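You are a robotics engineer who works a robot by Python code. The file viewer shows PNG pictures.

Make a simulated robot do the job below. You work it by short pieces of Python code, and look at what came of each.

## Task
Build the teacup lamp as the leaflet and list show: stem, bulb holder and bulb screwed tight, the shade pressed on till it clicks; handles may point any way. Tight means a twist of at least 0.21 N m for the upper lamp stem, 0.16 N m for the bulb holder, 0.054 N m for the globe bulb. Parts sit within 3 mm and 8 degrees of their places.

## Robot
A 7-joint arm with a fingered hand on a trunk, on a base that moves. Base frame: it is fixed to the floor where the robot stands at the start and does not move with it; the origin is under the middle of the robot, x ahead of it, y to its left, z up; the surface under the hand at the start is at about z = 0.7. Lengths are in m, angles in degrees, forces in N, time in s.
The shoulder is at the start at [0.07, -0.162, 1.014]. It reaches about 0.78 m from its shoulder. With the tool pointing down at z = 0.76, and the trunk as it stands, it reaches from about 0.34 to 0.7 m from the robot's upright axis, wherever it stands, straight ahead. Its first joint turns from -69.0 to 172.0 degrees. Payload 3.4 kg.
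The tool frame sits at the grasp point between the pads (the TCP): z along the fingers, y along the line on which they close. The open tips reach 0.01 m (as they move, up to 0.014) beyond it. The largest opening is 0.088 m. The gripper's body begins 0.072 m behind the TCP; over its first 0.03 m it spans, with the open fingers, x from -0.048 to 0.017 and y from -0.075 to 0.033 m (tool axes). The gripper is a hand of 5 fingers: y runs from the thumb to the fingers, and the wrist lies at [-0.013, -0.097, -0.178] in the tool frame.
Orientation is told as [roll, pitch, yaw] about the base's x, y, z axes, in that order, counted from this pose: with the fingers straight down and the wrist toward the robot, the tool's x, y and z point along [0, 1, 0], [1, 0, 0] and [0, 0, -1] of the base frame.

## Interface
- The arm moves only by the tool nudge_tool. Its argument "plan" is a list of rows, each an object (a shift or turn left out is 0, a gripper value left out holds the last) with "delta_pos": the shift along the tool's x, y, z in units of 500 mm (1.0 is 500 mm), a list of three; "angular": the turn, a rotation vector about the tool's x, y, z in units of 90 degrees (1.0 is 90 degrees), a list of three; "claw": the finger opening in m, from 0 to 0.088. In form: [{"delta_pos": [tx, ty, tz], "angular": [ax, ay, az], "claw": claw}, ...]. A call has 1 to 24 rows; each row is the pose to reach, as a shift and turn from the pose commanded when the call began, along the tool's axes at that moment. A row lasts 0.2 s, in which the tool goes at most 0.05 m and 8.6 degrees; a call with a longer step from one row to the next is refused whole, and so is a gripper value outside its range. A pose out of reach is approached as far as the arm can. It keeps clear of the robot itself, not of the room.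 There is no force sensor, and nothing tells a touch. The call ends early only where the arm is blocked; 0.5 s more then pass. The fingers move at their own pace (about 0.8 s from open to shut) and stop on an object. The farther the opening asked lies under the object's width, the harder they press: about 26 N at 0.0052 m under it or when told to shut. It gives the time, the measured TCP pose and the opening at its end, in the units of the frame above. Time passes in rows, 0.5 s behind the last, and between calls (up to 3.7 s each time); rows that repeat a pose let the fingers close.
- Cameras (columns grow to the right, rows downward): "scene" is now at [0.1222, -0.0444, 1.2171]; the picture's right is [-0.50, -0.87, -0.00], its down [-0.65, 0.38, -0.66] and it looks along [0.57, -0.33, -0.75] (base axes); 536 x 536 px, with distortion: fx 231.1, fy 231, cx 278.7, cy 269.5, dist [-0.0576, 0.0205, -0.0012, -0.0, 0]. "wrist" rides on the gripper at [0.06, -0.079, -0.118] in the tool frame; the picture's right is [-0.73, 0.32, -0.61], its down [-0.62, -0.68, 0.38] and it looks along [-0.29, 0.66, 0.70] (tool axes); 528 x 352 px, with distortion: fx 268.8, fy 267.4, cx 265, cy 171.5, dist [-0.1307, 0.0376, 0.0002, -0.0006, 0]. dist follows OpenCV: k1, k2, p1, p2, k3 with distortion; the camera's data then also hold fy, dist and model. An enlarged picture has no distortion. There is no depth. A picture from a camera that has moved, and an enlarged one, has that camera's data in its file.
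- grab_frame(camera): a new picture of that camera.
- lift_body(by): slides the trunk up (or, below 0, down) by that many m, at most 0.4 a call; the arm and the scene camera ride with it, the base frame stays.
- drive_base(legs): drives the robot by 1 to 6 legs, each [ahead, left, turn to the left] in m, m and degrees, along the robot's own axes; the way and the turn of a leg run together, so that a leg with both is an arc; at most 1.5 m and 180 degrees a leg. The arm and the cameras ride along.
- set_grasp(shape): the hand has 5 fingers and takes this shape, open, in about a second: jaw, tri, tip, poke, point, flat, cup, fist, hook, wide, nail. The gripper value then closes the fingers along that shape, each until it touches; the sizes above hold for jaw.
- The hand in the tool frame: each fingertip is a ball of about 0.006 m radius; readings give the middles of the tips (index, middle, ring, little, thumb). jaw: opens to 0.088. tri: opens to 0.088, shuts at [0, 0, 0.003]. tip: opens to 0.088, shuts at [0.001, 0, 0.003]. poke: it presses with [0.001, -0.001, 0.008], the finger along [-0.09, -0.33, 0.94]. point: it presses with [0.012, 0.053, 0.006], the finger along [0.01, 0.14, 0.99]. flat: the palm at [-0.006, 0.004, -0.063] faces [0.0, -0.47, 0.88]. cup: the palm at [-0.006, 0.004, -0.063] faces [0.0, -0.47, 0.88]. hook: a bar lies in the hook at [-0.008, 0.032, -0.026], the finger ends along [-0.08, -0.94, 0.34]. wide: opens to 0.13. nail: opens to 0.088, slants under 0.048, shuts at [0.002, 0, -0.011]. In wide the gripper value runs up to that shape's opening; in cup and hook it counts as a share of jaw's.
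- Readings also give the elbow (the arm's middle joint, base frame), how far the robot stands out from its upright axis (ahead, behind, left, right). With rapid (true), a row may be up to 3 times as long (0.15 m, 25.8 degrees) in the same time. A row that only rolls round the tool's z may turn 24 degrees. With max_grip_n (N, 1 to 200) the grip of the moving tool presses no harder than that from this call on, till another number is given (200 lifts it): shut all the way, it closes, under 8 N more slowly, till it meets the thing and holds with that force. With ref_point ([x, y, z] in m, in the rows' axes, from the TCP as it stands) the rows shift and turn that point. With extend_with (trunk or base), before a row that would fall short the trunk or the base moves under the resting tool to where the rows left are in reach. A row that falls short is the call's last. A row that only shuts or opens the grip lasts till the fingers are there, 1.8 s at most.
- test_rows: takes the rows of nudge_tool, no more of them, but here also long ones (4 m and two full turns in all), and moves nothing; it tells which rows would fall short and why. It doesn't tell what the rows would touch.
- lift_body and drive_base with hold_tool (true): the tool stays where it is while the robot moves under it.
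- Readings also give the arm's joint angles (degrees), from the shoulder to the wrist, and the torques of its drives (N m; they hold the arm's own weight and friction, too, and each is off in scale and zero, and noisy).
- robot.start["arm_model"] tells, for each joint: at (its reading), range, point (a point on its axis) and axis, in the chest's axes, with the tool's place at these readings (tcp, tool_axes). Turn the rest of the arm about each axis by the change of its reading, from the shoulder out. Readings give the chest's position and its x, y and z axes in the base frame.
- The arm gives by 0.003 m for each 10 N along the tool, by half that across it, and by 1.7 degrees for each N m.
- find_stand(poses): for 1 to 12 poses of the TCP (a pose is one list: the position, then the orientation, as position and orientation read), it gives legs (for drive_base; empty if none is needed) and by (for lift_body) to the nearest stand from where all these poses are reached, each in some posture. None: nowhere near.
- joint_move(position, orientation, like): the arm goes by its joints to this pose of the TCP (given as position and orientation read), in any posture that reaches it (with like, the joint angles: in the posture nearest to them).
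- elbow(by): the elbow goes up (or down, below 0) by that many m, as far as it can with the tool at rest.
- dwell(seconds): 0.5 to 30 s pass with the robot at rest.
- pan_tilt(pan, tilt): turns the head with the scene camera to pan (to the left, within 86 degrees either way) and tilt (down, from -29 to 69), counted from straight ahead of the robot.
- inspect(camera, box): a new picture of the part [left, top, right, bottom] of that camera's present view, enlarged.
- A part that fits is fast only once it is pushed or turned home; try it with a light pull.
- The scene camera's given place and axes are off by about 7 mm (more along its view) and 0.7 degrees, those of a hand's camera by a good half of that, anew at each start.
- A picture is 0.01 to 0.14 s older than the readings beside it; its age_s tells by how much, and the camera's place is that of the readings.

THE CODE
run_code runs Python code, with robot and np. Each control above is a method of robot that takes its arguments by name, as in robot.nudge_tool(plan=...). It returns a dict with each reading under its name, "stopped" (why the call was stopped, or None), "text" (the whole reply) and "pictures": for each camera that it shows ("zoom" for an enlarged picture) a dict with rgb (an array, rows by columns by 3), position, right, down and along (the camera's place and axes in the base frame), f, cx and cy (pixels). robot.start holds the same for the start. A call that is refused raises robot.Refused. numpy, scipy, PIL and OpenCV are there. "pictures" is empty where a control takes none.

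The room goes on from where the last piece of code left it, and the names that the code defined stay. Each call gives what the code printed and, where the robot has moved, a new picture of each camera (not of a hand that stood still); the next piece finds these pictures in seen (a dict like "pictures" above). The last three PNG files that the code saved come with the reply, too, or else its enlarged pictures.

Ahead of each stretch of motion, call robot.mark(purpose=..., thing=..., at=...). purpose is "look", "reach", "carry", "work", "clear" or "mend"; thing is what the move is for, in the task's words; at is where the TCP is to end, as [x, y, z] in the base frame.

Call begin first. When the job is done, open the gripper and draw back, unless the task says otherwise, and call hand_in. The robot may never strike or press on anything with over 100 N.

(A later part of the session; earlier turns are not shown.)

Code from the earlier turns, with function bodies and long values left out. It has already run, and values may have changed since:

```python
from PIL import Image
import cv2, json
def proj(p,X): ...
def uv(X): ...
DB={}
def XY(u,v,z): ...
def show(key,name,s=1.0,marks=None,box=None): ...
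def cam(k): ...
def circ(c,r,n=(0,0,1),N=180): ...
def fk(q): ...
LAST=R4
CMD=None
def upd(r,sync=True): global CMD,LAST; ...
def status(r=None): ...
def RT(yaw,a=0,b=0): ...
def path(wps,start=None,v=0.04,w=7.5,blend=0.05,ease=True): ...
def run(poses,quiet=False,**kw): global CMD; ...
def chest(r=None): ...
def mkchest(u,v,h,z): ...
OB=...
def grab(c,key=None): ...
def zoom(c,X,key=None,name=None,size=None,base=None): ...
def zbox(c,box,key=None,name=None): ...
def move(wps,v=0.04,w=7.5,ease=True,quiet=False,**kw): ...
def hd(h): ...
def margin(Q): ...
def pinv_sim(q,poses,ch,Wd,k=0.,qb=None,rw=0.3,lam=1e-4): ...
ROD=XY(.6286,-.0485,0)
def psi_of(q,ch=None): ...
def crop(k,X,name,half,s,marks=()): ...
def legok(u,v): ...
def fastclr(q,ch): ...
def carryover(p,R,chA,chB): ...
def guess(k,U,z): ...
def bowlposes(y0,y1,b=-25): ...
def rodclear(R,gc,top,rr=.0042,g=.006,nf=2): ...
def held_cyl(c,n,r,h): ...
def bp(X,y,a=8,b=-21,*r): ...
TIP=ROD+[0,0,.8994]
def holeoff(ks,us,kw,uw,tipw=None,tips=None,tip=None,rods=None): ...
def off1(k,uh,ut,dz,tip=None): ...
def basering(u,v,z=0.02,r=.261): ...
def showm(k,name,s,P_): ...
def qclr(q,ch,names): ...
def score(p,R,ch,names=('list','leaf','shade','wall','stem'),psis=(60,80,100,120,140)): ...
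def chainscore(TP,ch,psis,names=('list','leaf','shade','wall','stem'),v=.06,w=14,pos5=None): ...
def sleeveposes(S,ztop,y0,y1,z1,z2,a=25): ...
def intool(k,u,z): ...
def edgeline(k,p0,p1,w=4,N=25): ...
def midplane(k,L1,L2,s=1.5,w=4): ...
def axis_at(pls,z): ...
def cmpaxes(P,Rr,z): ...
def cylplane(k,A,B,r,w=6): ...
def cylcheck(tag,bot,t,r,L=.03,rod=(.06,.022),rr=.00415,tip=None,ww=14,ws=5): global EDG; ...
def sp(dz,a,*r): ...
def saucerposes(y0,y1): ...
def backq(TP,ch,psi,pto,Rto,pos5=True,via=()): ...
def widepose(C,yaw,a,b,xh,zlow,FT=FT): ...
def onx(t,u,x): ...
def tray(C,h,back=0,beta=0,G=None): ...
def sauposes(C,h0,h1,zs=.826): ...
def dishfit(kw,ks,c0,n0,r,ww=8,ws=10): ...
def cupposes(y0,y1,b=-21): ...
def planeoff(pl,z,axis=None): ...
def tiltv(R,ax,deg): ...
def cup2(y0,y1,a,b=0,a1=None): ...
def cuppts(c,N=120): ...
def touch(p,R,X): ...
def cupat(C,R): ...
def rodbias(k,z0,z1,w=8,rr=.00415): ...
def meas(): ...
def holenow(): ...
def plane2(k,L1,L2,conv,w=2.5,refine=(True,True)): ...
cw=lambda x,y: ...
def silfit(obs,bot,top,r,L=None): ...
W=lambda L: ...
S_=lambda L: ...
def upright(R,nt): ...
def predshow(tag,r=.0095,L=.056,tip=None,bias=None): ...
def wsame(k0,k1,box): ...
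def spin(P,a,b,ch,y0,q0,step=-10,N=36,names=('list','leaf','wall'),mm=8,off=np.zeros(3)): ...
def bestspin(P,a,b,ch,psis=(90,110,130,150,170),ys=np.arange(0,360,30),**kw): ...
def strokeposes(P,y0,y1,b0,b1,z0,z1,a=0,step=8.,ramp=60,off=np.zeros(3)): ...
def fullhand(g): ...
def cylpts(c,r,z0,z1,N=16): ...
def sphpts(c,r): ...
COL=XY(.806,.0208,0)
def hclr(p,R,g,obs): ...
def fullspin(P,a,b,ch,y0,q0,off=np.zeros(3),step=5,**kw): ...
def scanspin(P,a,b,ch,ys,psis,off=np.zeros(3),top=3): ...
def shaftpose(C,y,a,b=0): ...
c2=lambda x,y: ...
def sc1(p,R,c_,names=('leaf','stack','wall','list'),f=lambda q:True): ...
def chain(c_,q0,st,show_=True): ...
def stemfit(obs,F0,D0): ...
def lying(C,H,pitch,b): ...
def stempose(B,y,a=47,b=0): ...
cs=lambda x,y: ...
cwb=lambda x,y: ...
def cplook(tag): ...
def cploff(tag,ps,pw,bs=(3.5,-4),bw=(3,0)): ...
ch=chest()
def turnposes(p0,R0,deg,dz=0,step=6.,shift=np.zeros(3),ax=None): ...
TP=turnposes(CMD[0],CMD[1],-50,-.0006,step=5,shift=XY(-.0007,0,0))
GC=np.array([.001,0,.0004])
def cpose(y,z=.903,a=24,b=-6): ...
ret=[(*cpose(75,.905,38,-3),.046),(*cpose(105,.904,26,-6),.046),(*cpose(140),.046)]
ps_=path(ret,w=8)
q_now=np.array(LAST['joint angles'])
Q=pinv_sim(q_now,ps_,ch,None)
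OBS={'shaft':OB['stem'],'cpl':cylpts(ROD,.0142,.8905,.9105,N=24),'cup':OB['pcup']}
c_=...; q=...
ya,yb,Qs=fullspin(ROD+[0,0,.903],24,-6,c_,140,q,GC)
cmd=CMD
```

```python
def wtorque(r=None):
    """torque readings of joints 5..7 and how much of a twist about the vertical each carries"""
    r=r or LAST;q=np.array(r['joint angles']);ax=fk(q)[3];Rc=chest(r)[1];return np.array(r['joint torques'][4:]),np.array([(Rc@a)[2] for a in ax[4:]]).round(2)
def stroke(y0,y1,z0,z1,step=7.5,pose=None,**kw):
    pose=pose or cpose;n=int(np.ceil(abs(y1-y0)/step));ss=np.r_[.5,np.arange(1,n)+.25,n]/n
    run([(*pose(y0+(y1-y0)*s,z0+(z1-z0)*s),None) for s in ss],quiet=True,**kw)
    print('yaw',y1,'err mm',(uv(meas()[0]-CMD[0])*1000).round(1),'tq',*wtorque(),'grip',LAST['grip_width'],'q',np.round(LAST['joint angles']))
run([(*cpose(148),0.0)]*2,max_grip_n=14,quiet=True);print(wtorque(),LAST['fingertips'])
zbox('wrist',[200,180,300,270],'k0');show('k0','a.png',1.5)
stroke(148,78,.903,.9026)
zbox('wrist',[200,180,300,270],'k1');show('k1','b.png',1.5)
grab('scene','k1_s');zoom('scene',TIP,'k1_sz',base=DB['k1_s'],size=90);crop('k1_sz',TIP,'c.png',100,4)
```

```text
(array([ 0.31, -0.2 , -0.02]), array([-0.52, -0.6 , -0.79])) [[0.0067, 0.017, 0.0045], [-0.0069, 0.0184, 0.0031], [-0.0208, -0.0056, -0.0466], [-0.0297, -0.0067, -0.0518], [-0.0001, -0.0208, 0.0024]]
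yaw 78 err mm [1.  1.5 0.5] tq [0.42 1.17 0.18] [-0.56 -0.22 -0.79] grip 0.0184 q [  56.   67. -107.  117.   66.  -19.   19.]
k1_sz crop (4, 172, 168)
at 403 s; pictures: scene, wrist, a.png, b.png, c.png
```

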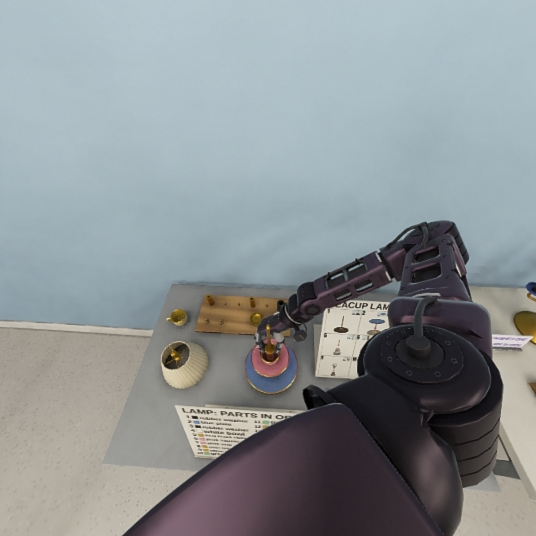

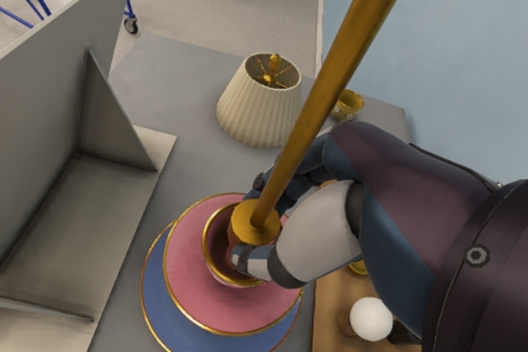

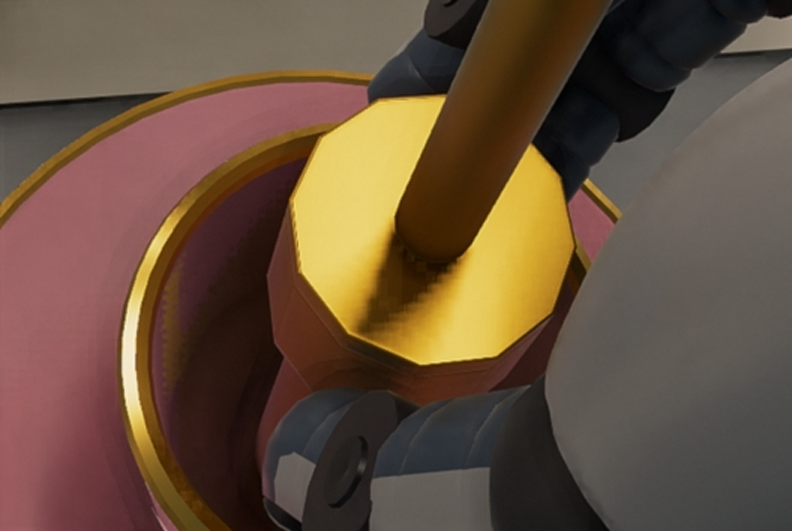

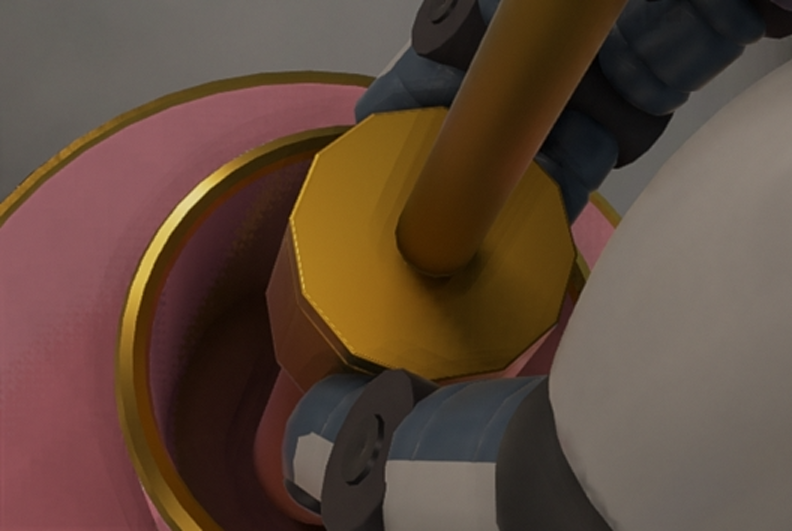

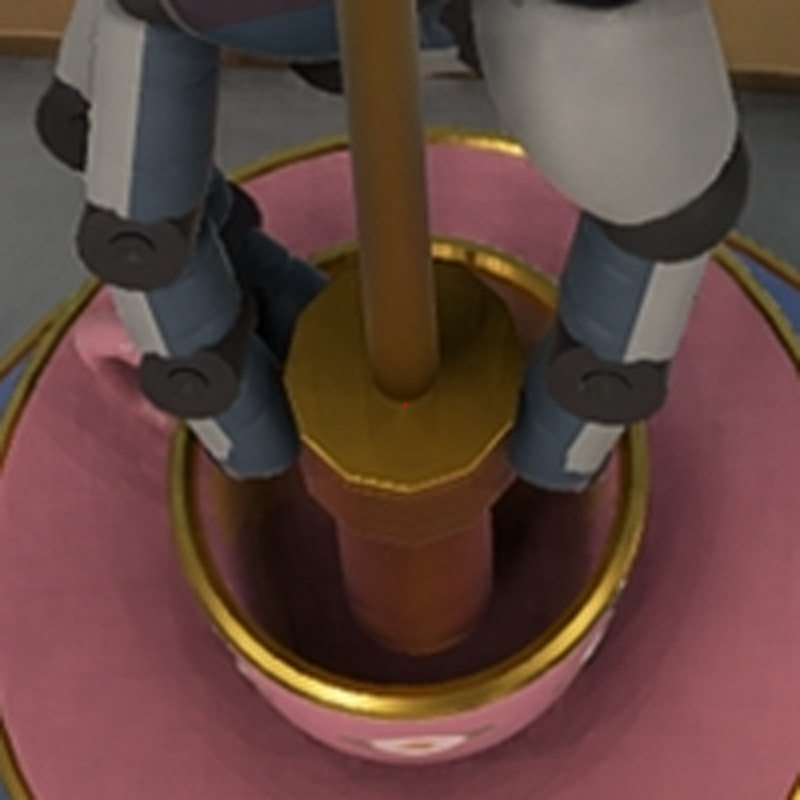

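```python
print(LAST['fingertips'])
TQD=[([26.6,59.4,-80.6,100.7,-29.4,-12.3,-96.6],[-.15,.04,-.02]),([95.3,77.2,-119.1,127.1,65.2,-40.2,-160.5],[-.17,.45,0]),([97,85.8,-108.2,107.1,93.2,-67.9,-104],[.06,.02,-.09]),([97,85.8,-108.2,107.1,93.1,-67.9,-104.2],[.15,.14,-.04]),
([57.3,63.8,-110.7,53.4,146.3,-47.4,-124.7],[.19,-.11,.02]),([40.8,52.5,-87.8,30.5,139.7,-56,-131.9],[.2,-.17,.03]),([63.9,48.5,-103.9,120,55.6,-47.3,-6.5],[.07,.35,-.03]),([72.6,51.5,-101.3,128.7,63.7,-53.7,-4.7],[.13,.27,-.04]),
([53.8,18.8,-81.7,50,31.1,-39.2,58],[-.29,.3,.03]),([51.4,13.4,-81.5,38,31.3,-31.9,55.5],[-.26,.21,.03]),([68.6,50,-93,77.4,99.6,-34.4,-31.2],[.15,.48,.02]),([62.8,46.4,-90.7,70.5,102.3,-32,-38],[.13,.46,.04]),
([49.2,49,-82.7,91.1,13.6,-33,16.6],[-.28,.19,.04]),([84.6,60.3,-89.7,117.6,134.3,-69,-117.7],[.51,.21,.05]),([84.5,60.4,-89.6,117.7,134.3,-68.9,-117.9],[.56,.23,.02]),([66.4,50.6,-109.6,79,85.8,-29.8,-13.1],[.01,.36,.04]),
([54.3,40.7,-97,53,112.4,-40.3,-45.2],[.24,.08,-.04]),([51.6,37.8,-94.8,47.2,114,-40.7,-49.4],[.19,.12,-.02]),([58.5,25.2,-109.9,67.7,26,-36.9,62.6],[-.27,-.01,-.05]),([55.3,13,-121,60,6.8,-66.5,60.1],[-.35,-.47,-.01]),
([71.1,50.8,-104.3,106.7,110.3,-66.4,-57.2],[.61,-.17,-.05]),([65.3,46.2,-107.4,97.5,109.3,-61.2,-63.6],[.42,-.16,.03])]
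def gfeat(q):
    pp,RR,ps,ax=fk(np.array(q));return np.array([[a@np.cross(RR[:,j],[0,0,1.]) for j in range(3)] for a in ax[4:]])
A=np.vstack([np.c_[gfeat(q),np.eye(3)] for q,t in TQD]);y=np.concatenate([t for q,t in TQD]);GW=np.linalg.lstsq(A,y,rcond=None)[0];print(GW.round(3),(A@GW-y).reshape(-1,3).std(0).round(3))
def twist(r=None,P=None,show_=True):
    r=r or LAST;q=np.array(r['joint angles']);pp,RR,ps,ax=fk(q);t=np.array(r['joint torques'][4:])-np.c_[gfeat(q),np.eye(3)]@GW
    rv=pp-ps[5] if P is None else pp+RR@P-ps[5];e1=np.cross(rv,[0,0,1.]);e1/=np.linalg.norm(e1);e2=np.cross(rv,e1)/np.linalg.norm(rv)
    M=np.array([[a@np.cross(rv,e1),a@np.cross(rv,e2),-a[2]] for a in ax[4:]]);sg=np.array([.08,.1,.04])
    Aa=np.vstack([M/sg[:,None],[[1/8,0,0],[0,1/8,0]]]);x=np.linalg.lstsq(Aa,np.r_[t/sg,0,0],rcond=None)[0];sd=np.sqrt(np.linalg.inv(Aa.T@Aa)[2,2])
    if show_: print('   net tq',t.round(2),'side force',x[:2].round(1),'clockwise twist %.2f +- %.2f'%(x[2],sd))
    return x[2]
twist()
```

```text
[[0.0074, 0.0141, 0.0044], [-0.0081, 0.0152, 0.003], [-0.0218, -0.0044, -0.0549], [-0.0311, -0.0045, -0.0584], [-0.0017, -0.0187, 0.0031]]
[ 0.024  0.497  0.667  0.005  0.005 -0.009] [0.059 0.06  0.036]
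   net tq [0.34 0.69 0.18] side force [-0.5 -4.3] clockwise twist 0.05 +- 0.07
at 403 s; pictures: none, as the robot has not moved
```

```python
stroke(78,5,.9026,.9022);twist();print(LAST['fingertips'])
zbox('wrist',[200,180,300,270],'k2');show('k2','b.png',1.5)
grab('scene','k2_s');zoom('scene',TIP,'k2_sz',base=DB['k2_s'],size=90);crop('k2_sz',TIP,'c.png',100,4)
```

```text
yaw 5 err mm [ 0.  -0.2  1.3] tq [-0.53  1.47  0.24] [-0.15  0.61 -0.78] grip 0.0184 q [  2.  58. -63. 134. -14. -71. 121.]
   net tq [-0.05  1.36  0.24] side force [-6.3 -3.1] clockwise twist 0.11 +- 0.05
[[0.0078, 0.0147, 0.0036], [-0.0067, 0.0161, 0.0031], [-0.0218, -0.0044, -0.0549], [-0.0311, -0.0045, -0.0584], [-0.0018, -0.0182, 0.0022]]
k2_sz crop (4, 171, 168)
at 405 s; pictures: scene, wrist, b.png, c.png
```

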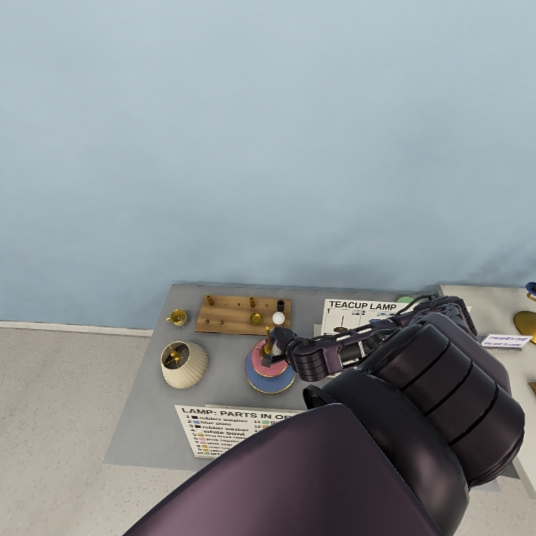

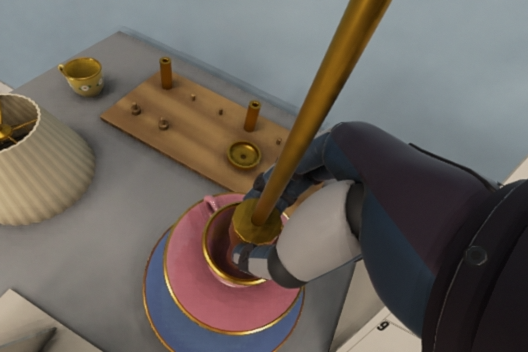

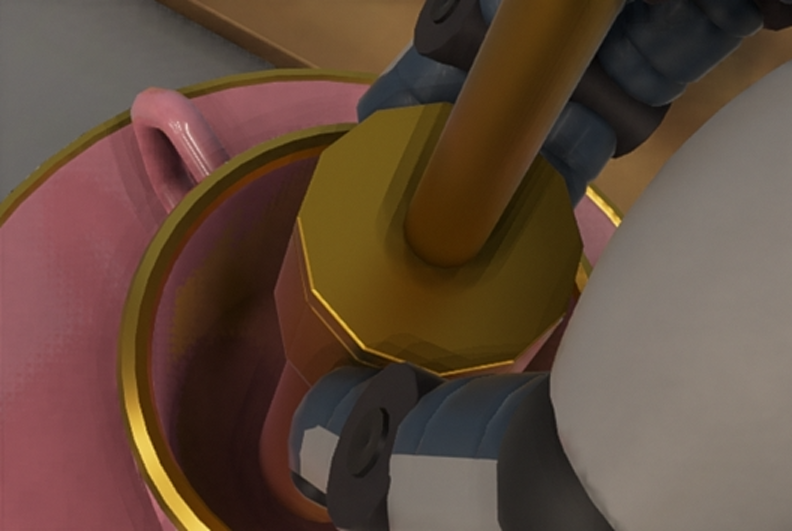

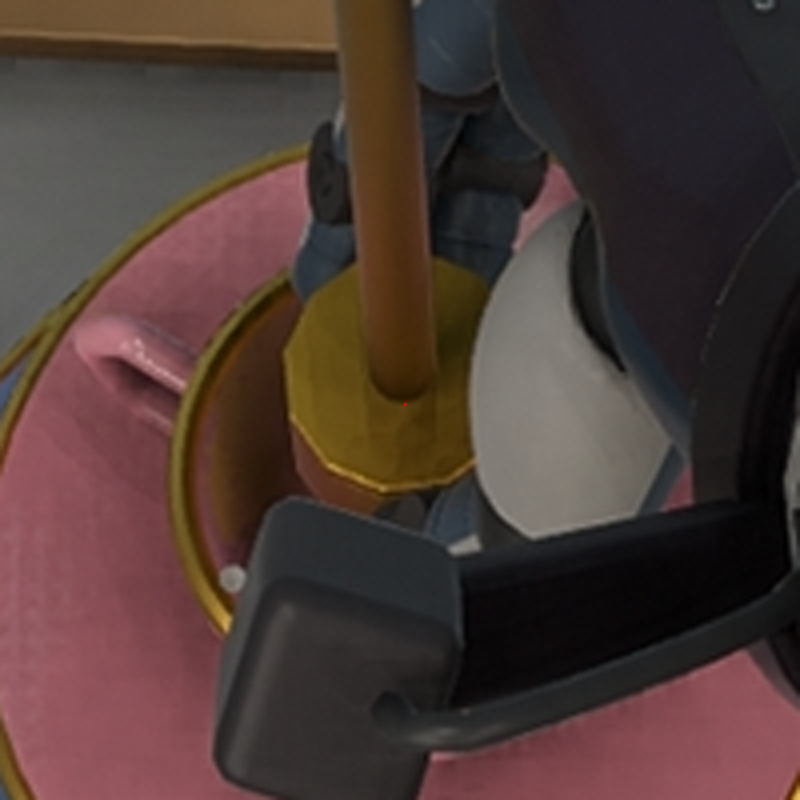

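```python
def regrip(y0,y1,z,force,pose=None,op=.044,step=8.4):
    pose=pose or cpose;run([(CMD[0],CMD[1],op)],max_grip_n=200,quiet=True)
    n=int(np.ceil(abs(y1-y0)/step))+1;ss=np.r_[.5,np.arange(1,n-1)+.5,n-1]/(n-1)
    run([(*pose(y0+(y1-y0)*s,z),op) for s in ss],quiet=True)
    if LAST['stopped']: raise RuntimeError(LAST['stopped'])
    run([(*pose(y1,z),0.0)],max_grip_n=force,quiet=True);print('gripped',LAST['grip_width'],'err',(uv(meas()[0]-CMD[0])*1000).round(1),'q',np.round(LAST['joint angles']));twist()
regrip(5,155,.9025,14);zbox('wrist',[200,180,300,270],'k0');show('k0','a.png',1.5)
stroke(155,80,.9025,.9015);T=twist();zbox('wrist',[200,180,300,270],'k1');show('k1','b.png',1.5)
if T<.17:
    stroke(80,5,.9015,.901);twist();zbox('wrist',[200,180,300,270],'k2');show('k2','c.png',1.5)
print(LAST['fingertips'])
```

```text
gripped 0.019 err [-0.1  2.2  1.3] q [  67.   43. -110.   96.  109.  -63.  -68.]
   net tq [-0.02 -0.72 -0.01] side force [-2.8 -1.7] clockwise twist -0.11 +- 0.05
yaw 80 err mm [1.7 1.  0.1] tq [0.23 0.23 0.07] [-0.6  -0.28 -0.79] grip 0.0183 q [  61.   66. -114.  115.   72.  -17.   14.]
   net tq [ 0.14 -0.23  0.07] side force [-1.9  0. ] clockwise twist 0.07 +- 0.08
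yaw 5 err mm [1.2 0.1 0.9] tq [0.06 0.45 0.06] [-0.16  0.61 -0.79] grip 0.0188 q [  3.  58. -64. 134. -13. -71. 122.]
   net tq [0.54 0.35 0.06] side force [-2.9  1.9] clockwise twist 0.12 +- 0.05
[[0.0069, 0.0146, 0.0042], [-0.0064, 0.0148, 0.0027], [-0.0221, -0.0041, -0.0553], [-0.0314, -0.0046, -0.0589], [0.0002, -0.0182, 0.0021]]
at 419 s; pictures: scene, wrist, a.png, b.png, c.png
```

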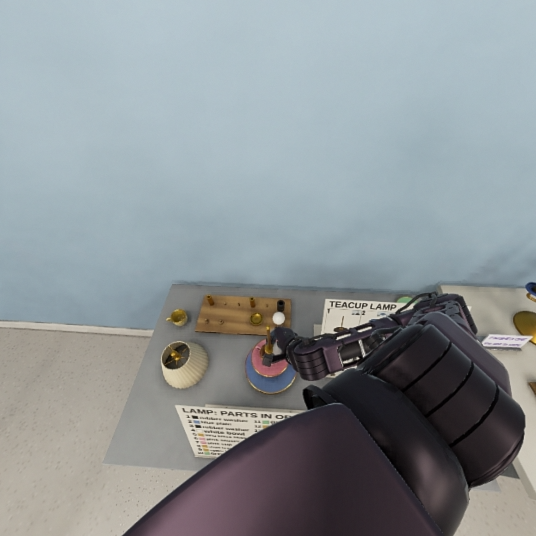

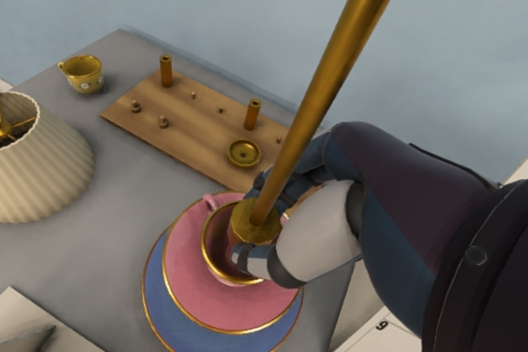

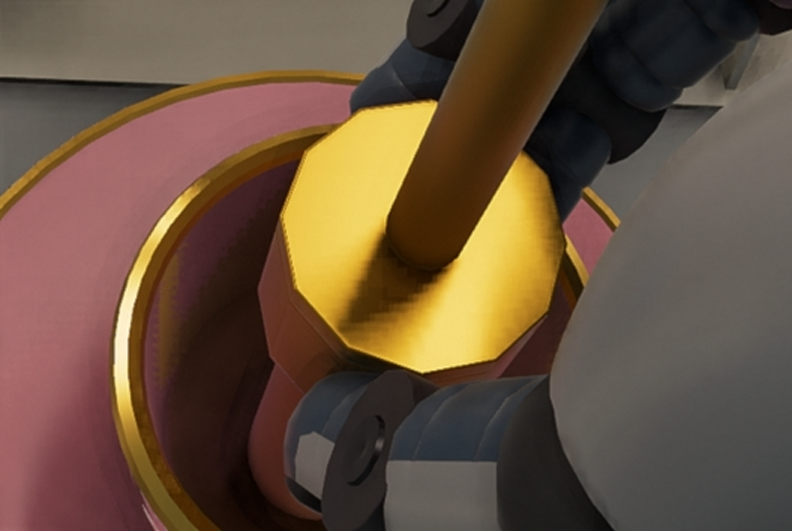

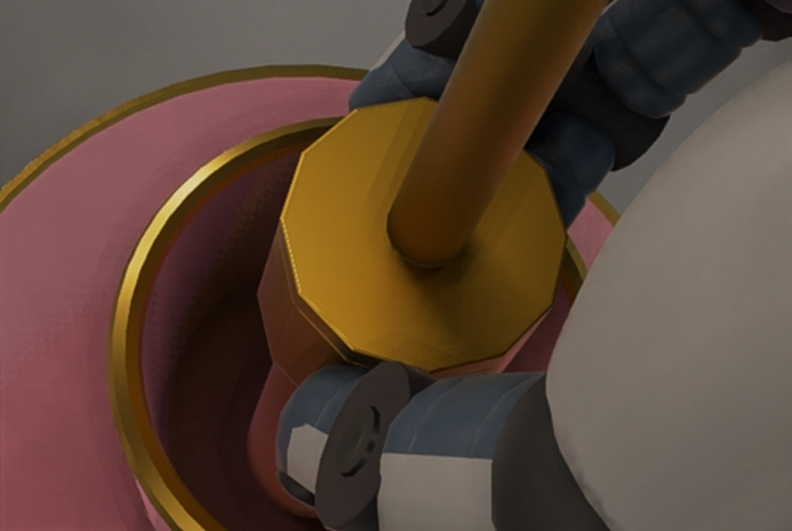

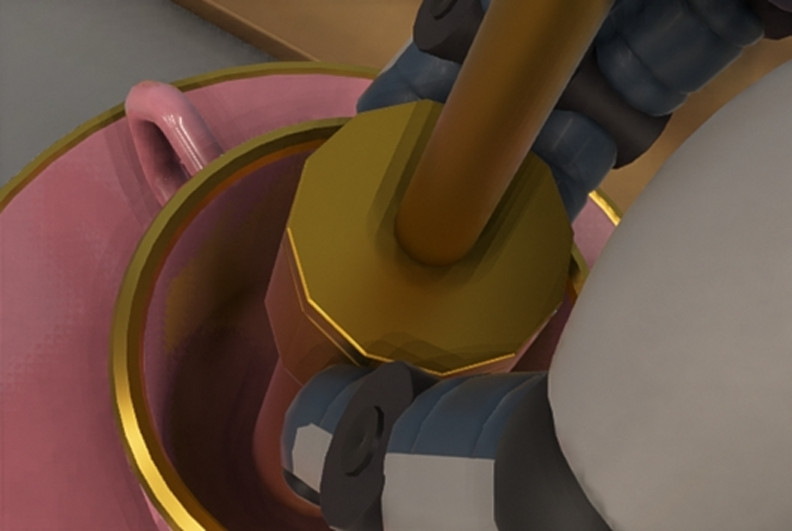

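```python
regrip(5,155,.9015,14);zbox('wrist',[200,180,300,270],'k0');show('k0','a.png',1.5)
stroke(155,80,.9015,.9008);T=twist();zbox('wrist',[200,180,300,270],'k1');show('k1','b.png',1.5)
if T<.2:
    stroke(80,5,.9008,.9003);twist();zbox('wrist',[200,180,300,270],'k2');show('k2','c.png',1.5)
print(LAST['fingertips'])
```

```text
gripped 0.0203 err [-1.9  2.5  0.8] q [  69.   43. -112.   96.  111.  -62.  -69.]
   net tq [-0.1   0.02 -0.  ] side force [-0.3  0.5] clockwise twist 0.01 +- 0.05
yaw 80 err mm [2.4 1.7 0.5] tq [0.39 0.4  0.12] [-0.61 -0.26 -0.79] grip 0.0184 q [  64.   65. -117.  116.   71.  -15.   16.]
   net tq [ 0.31 -0.07  0.12] side force [-3.2 -1.9] clockwise twist 0.04 +- 0.08
yaw 5 err mm [ 1.  -1.7  1.9] tq [-0.49  1.27  0.21] [-0.17  0.61 -0.79] grip 0.0191 q [  4.  58. -65. 134. -13. -71. 122.]
   net tq [-0.01  1.17  0.21] side force [-5.6 -2.5] clockwise twist 0.10 +- 0.05
[[0.0066, 0.0157, 0.0046], [-0.0081, 0.0135, 0.0026], [-0.0219, -0.0038, -0.0543], [-0.0307, -0.0036, -0.0602], [-0.0012, -0.0182, 0.001]]
at 433 s; pictures: scene, wrist, a.png, b.png, c.png
```

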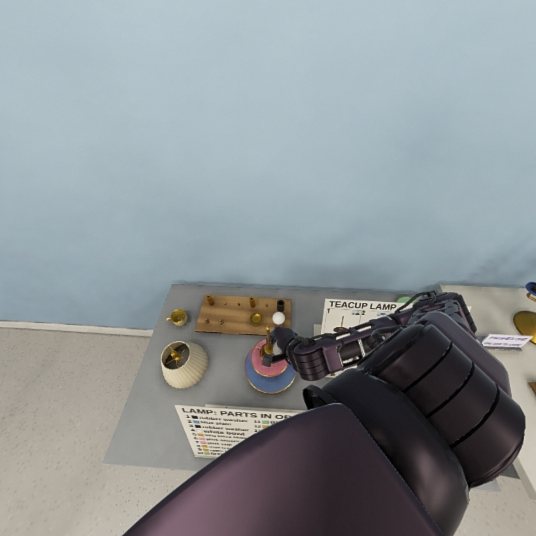

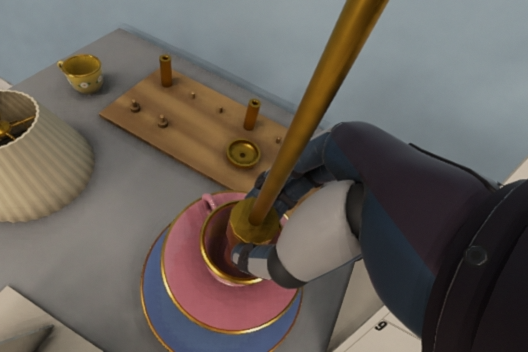

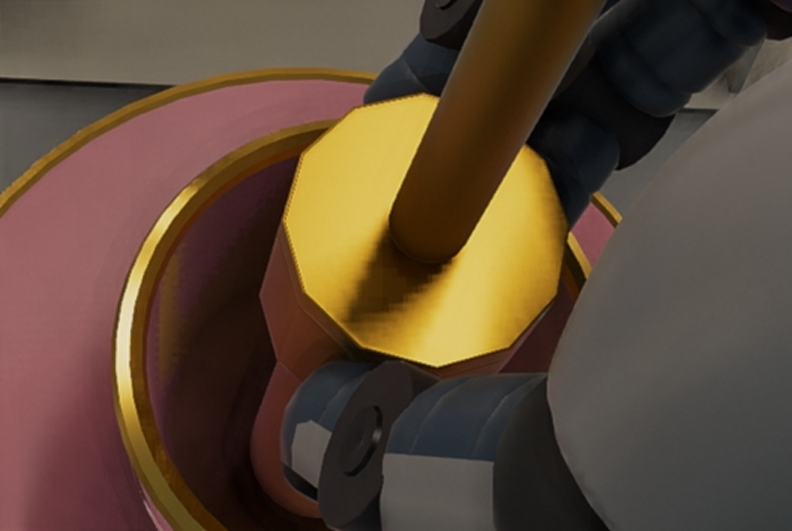

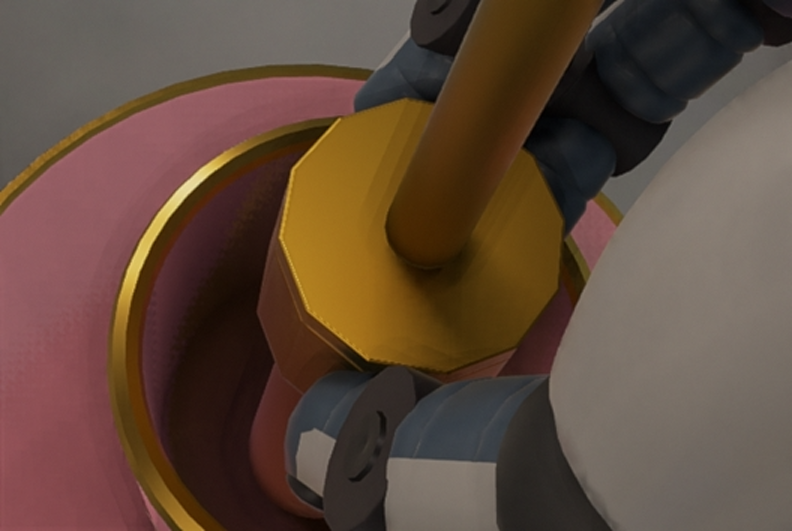

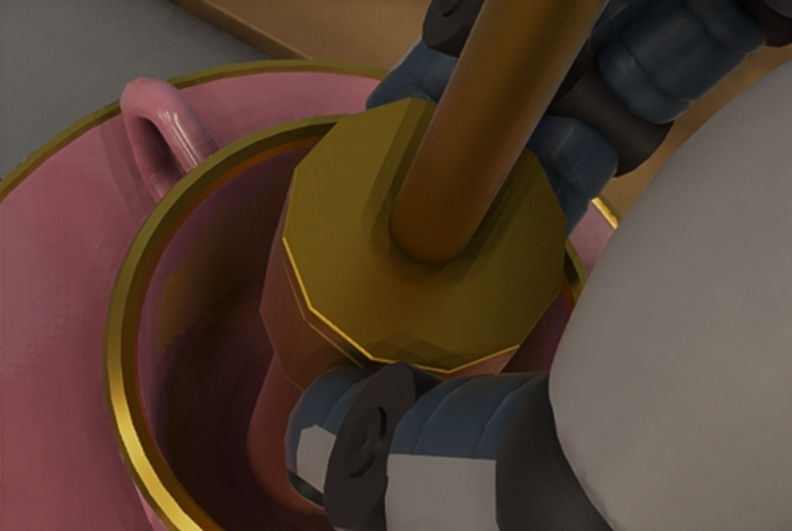

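```python
regrip(5,155,.9008,14);zbox('wrist',[200,180,300,270],'k0');show('k0','a.png',1.5)
stroke(155,80,.9008,.9001);T=twist();zbox('wrist',[200,180,300,270],'k1');show('k1','b.png',1.5)
if T<.2:
    stroke(80,5,.9001,.8996);twist();zbox('wrist',[200,180,300,270],'k2');show('k2','c.png',1.5)
print(LAST['fingertips'])
```

```text
gripped 0.0229 err [-0.2  0.9  0.6] q [  69.   43. -113.   96.  111.  -62.  -69.]
   net tq [-0.04 -0.24  0.01] side force [-1.1 -0.4] clockwise twist -0.02 +- 0.05
yaw 80 err mm [1.  0.6 0. ] tq [ 0.14  0.66 -0.07] [-0.62 -0.28 -0.79] grip 0.0221 q [  64.   66. -117.  115.   72.  -15.   14.]
   net tq [ 0.06  0.2  -0.07] side force [-0.7 -2.1] clockwise twist -0.18 +- 0.09
yaw 5 err mm [ 0.3 -0.8 -1.1] tq [-0.66  0.42  0.06] [-0.17  0.61 -0.78] grip 0.0234 q [  3.  58. -64. 134. -14. -71. 122.]
   net tq [-0.18  0.32  0.06] side force [-1.1 -1.5] clockwise twist -0.00 +- 0.05
[[0.0082, 0.0152, 0.0028], [-0.0079, 0.0157, 0.0025], [-0.0208, -0.0024, -0.0558], [-0.0309, -0.005, -0.0586], [0.0001, -0.0185, 0.0021]]
at 448 s; pictures: scene, wrist, a.png, b.png, c.png
```

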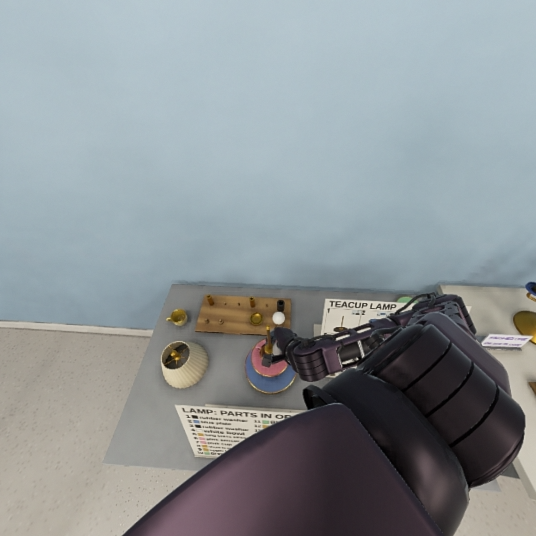

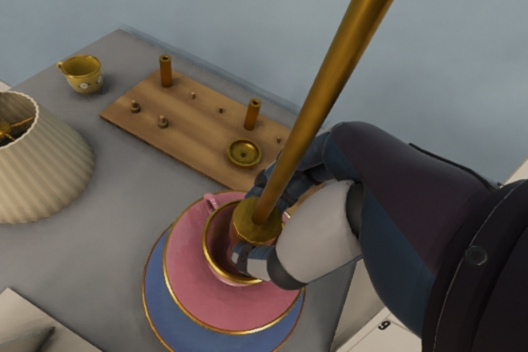

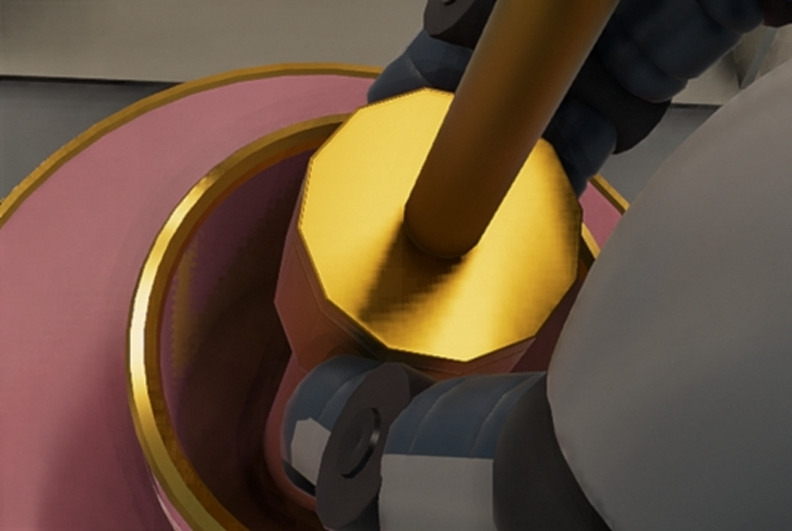

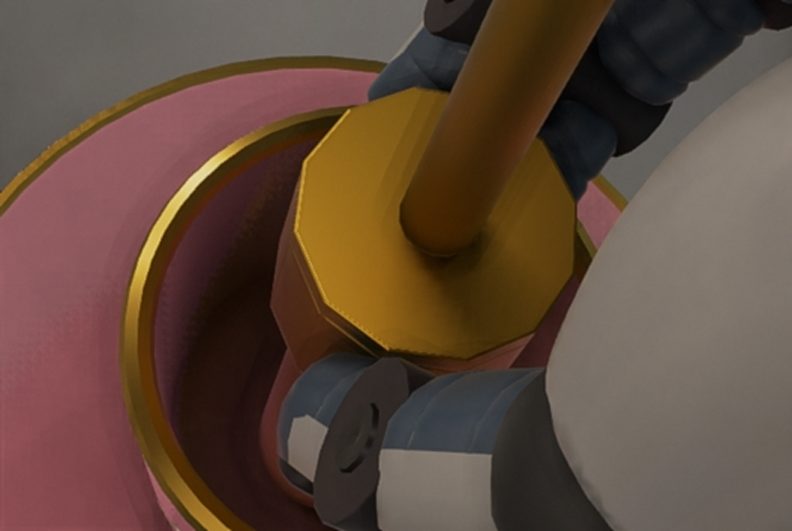

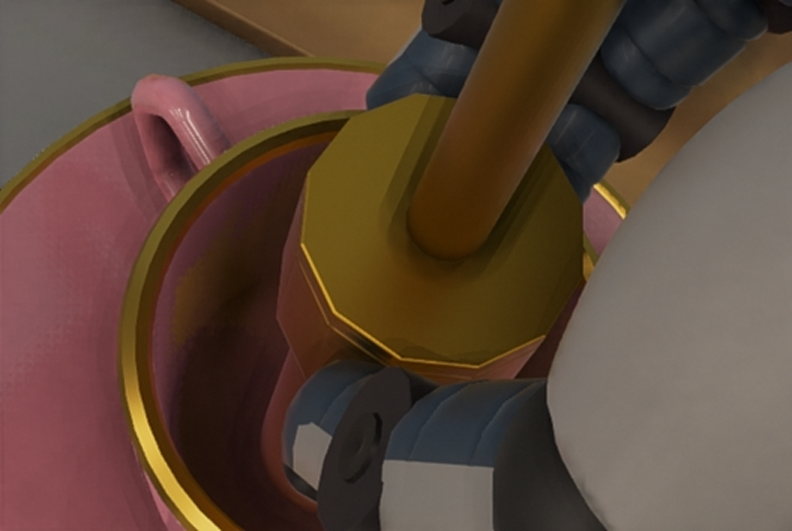

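```python
grab('scene','k9_s');zoom('scene',TIP,'k9_sz',base=DB['k9_s'],size=90)
def reg(ka,kb,c,h=20,srch=12):
    A=cv2.cvtColor(DB[ka]['rgb'],cv2.COLOR_RGB2GRAY).astype(np.float32);B=cv2.cvtColor(DB[kb]['rgb'],cv2.COLOR_RGB2GRAY).astype(np.float32);x,y=int(c[0]),int(c[1]);s=8
    T=cv2.resize(A[y-h:y+h,x-h:x+h],None,fx=s,fy=s,interpolation=cv2.INTER_CUBIC);S=cv2.resize(B[y-h-srch:y+h+srch,x-h-srch:x+h+srch],None,fx=s,fy=s,interpolation=cv2.INTER_CUBIC)
    r=cv2.matchTemplate(S,T,cv2.TM_CCOEFF_NORMED);_,m,_,l=cv2.minMaxLoc(r);return np.array(l)/s-srch,round(m,2)
for k in ('k1_sz','k2_sz'):
    ut=proj(cam(k),ROD+[0,0,1.049]);print(k,ut,proj(cam(k),ROD+[0,0,1.048])-ut,'top',reg(k,'k9_sz',ut,14),'handle',reg(k,'k9_sz',proj(cam(k),ROD+.04*hd(52)+[0,0,.862]),16),'collar',reg(k,'k9_sz',proj(cam(k),COL+[0,0,.715]),20,8))
im=np.hstack([cv2.resize(DB[k]['rgb'][60:160,220:300],None,fx=5,fy=5,interpolation=cv2.INTER_CUBIC) for k in ('k2_sz','k9_sz')]);Image.fromarray(im).save('a.png')
```

```text
k1_sz [261.9977 137.3889] [0.0892 1.0797] top (array([-1.   , -0.375]), 0.56) handle (array([-6.625, -0.625]), 0.5) collar (array([-0.375, -0.5  ]), 0.98)
k2_sz [260.5867 137.1666] [0.0924 1.0795] top (array([ 1.  , -0.25]), 0.97) handle (array([ 0.625, -1.25 ]), 0.97) collar (array([ 0.375, -0.625]), 1.0)
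at 448 s; pictures: a.png
```

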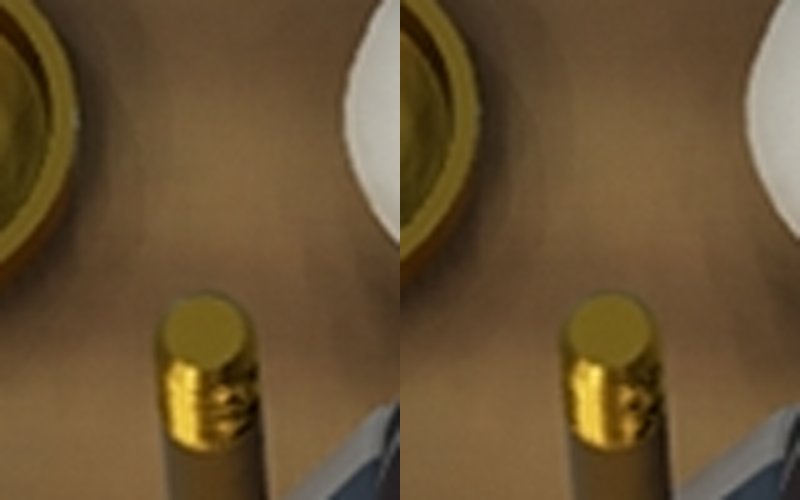

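```python
regrip(5,155,.9006,14);zbox('wrist',[200,180,300,270],'k0');show('k0','a.png',1.5)
stroke(155,80,.9006,.9001);T=twist();zbox('wrist',[200,180,300,270],'k1');show('k1','b.png',1.5)
if T<.2:
    stroke(80,5,.9001,.8998);twist();zbox('wrist',[200,180,300,270],'k2');show('k2','c.png',1.5)
print(LAST['fingertips'])
```

```text
gripped 0.0205 err [-0.6  0.5 -0.2] q [  68.   43. -112.   96.  110.  -62.  -68.]
   net tq [-0.05  0.19 -0.06] side force [0.9 0.6] clockwise twist -0.05 +- 0.05
yaw 80 err mm [0.9 0.5 0.5] tq [0.19 0.71 0.08] [-0.6  -0.25 -0.79] grip 0.0204 q [  63.   66. -116.  116.   70.  -16.   16.]
   net tq [0.11 0.24 0.08] side force [ 0.  -1.4] clockwise twist 0.04 +- 0.08
yaw 5 err mm [-0.8  0.9  0.2] tq [-0.65  0.66  0.2 ] [-0.17  0.61 -0.78] grip 0.0201 q [  3.  58. -64. 134. -14. -71. 122.]
   net tq [-0.17  0.56  0.2 ] side force [-2.6 -2.2] clockwise twist 0.14 +- 0.05
[[0.0063, 0.0159, 0.0024], [-0.0067, 0.0161, 0.0031], [-0.0208, -0.0038, -0.0547], [-0.0305, -0.0052, -0.0602], [0.0001, -0.0174, 0.0023]]
at 462 s; pictures: scene, wrist, a.png, b.png, c.png
```

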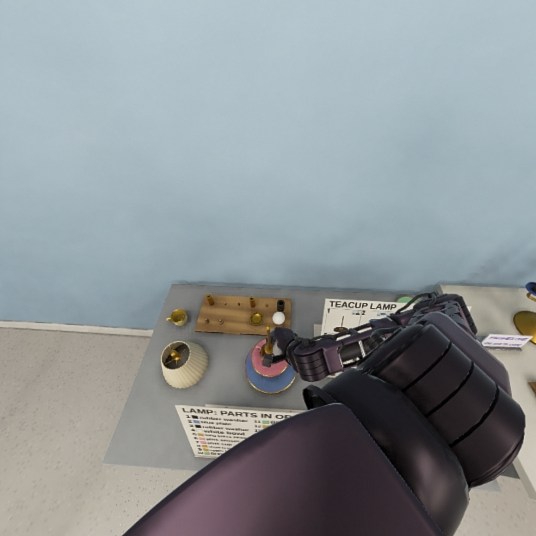

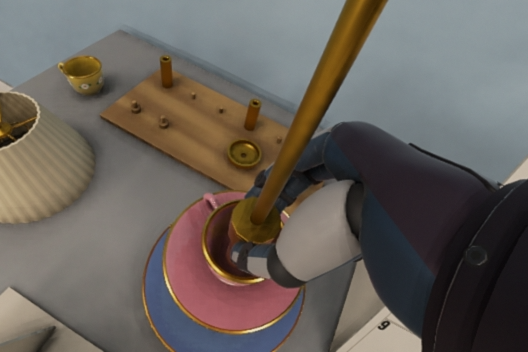

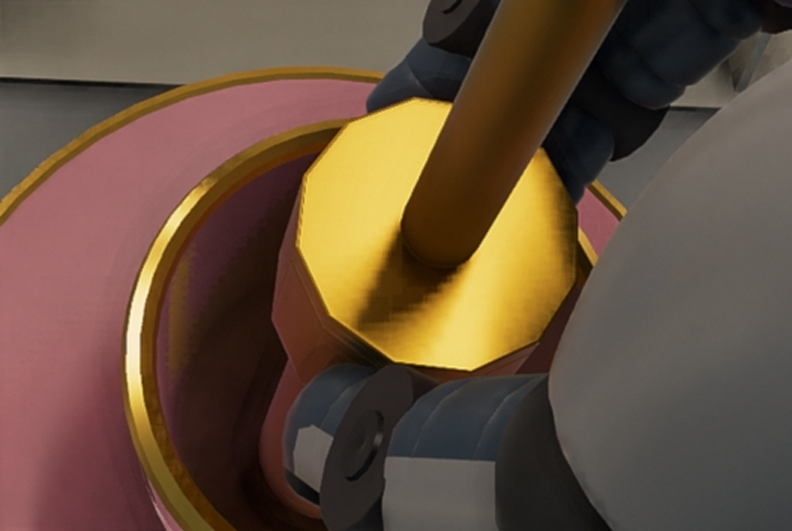

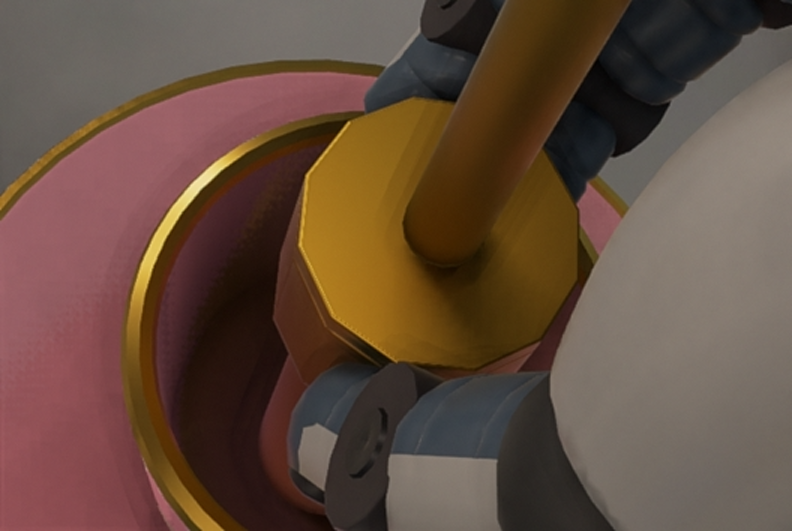

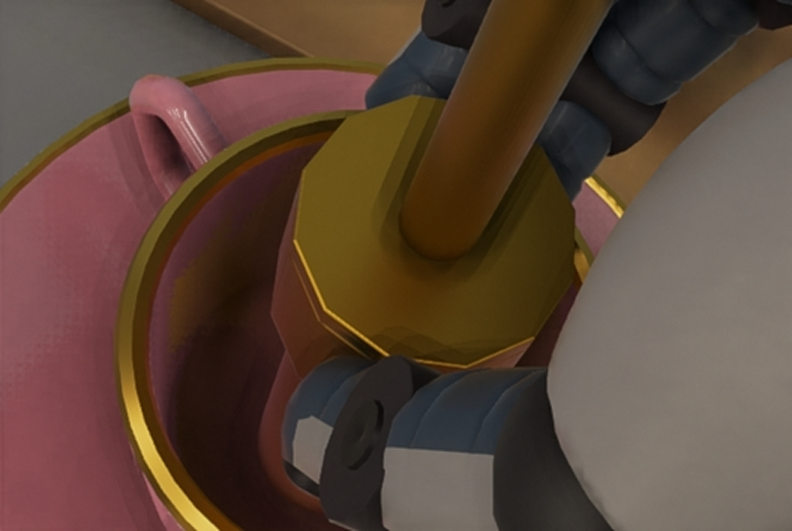

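```python
grab('scene','k10_s');zoom('scene',TIP,'k10_sz',base=DB['k10_s'],size=90)
def regall(k0,k1):
    o=[]
    for n,X,h in (('top',ROD+[0,0,1.049],12),('handle',ROD+.04*hd(52)+[0,0,.862],14),('sau far',ROD+.056*hd(35)+[0,0,.8368],12),('sau near',ROD+.056*hd(135)+[0,0,.8368],12),('plate',ROD+.0845*hd(140)+[0,0,.7523],14),('collar',COL+[0,0,.715],20)):
        d,m=reg(k0,k1,proj(cam(k0),X),h,6);o.append((n,d.round(2).tolist(),m))
    print(k0,k1,o)
regall('k2_sz','k9_sz');regall('k2_sz','k10_sz');regall('k9_sz','k10_sz')
show('k10_sz','a.png',2)
```

```text
k2_sz k9_sz [('top', [1.0, -0.25], 0.97), ('handle', [0.62, -1.25], 0.96), ('sau far', [0.0, -0.75], 0.98), ('sau near', [0.88, -1.0], 0.99), ('plate', [1.12, -0.38], 0.99), ('collar', [0.38, -0.62], 1.0)]
k2_sz k10_sz [('top', [1.75, 0.5], 0.97), ('handle', [1.0, -1.0], 0.97), ('sau far', [0.25, -0.5], 0.98), ('sau near', [1.0, -1.0], 0.99), ('plate', [1.38, -0.25], 0.99), ('collar', [0.62, -0.62], 1.0)]
k9_sz k10_sz [('top', [0.75, 0.75], 0.98), ('handle', [0.38, 0.38], 0.98), ('sau far', [0.75, 0.0], 0.99), ('sau near', [0.12, 0.0], 1.0), ('plate', [0.12, 0.0], 1.0), ('collar', [0.25, 0.0], 1.0)]
at 462 s; pictures: a.png
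```

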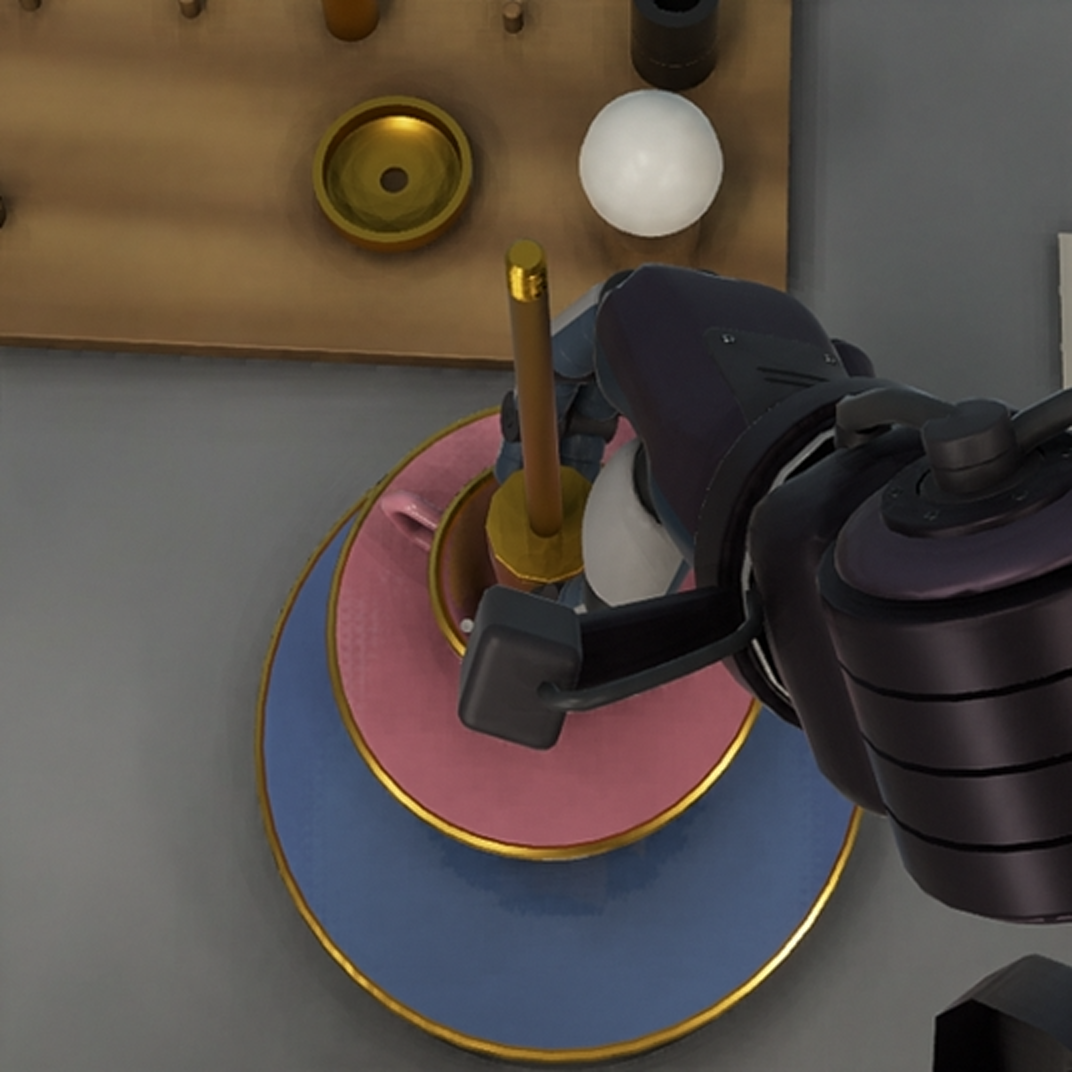

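```python
regrip(5,155,.9002,14);zbox('wrist',[200,180,300,270],'k0');show('k0','a.png',1.5)
stroke(155,110,.9002,.900);T=twist();zbox('wrist',[200,180,300,270],'k1');show('k1','b.png',1.5);print(LAST['fingertips'])
```

```text
gripped 0.0207 err [0.4 2.3 1.4] q [  68.   43. -112.   96.  111.  -62.  -69.]
   net tq [-0.03  0.06  0.01] side force [0.1 0.3] clockwise twist 0.02 +- 0.05
yaw 110 err mm [0.7 1.6 1.5] tq [0.53 0.   0.1 ] [-0.59 -0.6  -0.79] grip 0.0196 q [  66.   58. -114.  106.  110.  -34.  -40.]
   net tq [ 0.22 -0.07  0.1 ] side force [-0.5 -1.3] clockwise twist 0.06 +- 0.06
[[0.0068, 0.015, 0.0031], [-0.0077, 0.0155, 0.0034], [-0.0214, -0.0038, -0.0553], [-0.0315, -0.005, -0.0593], [-0.0019, -0.0176, 0.0018]]
at 473 s; pictures: scene, wrist, a.png, b.png
```

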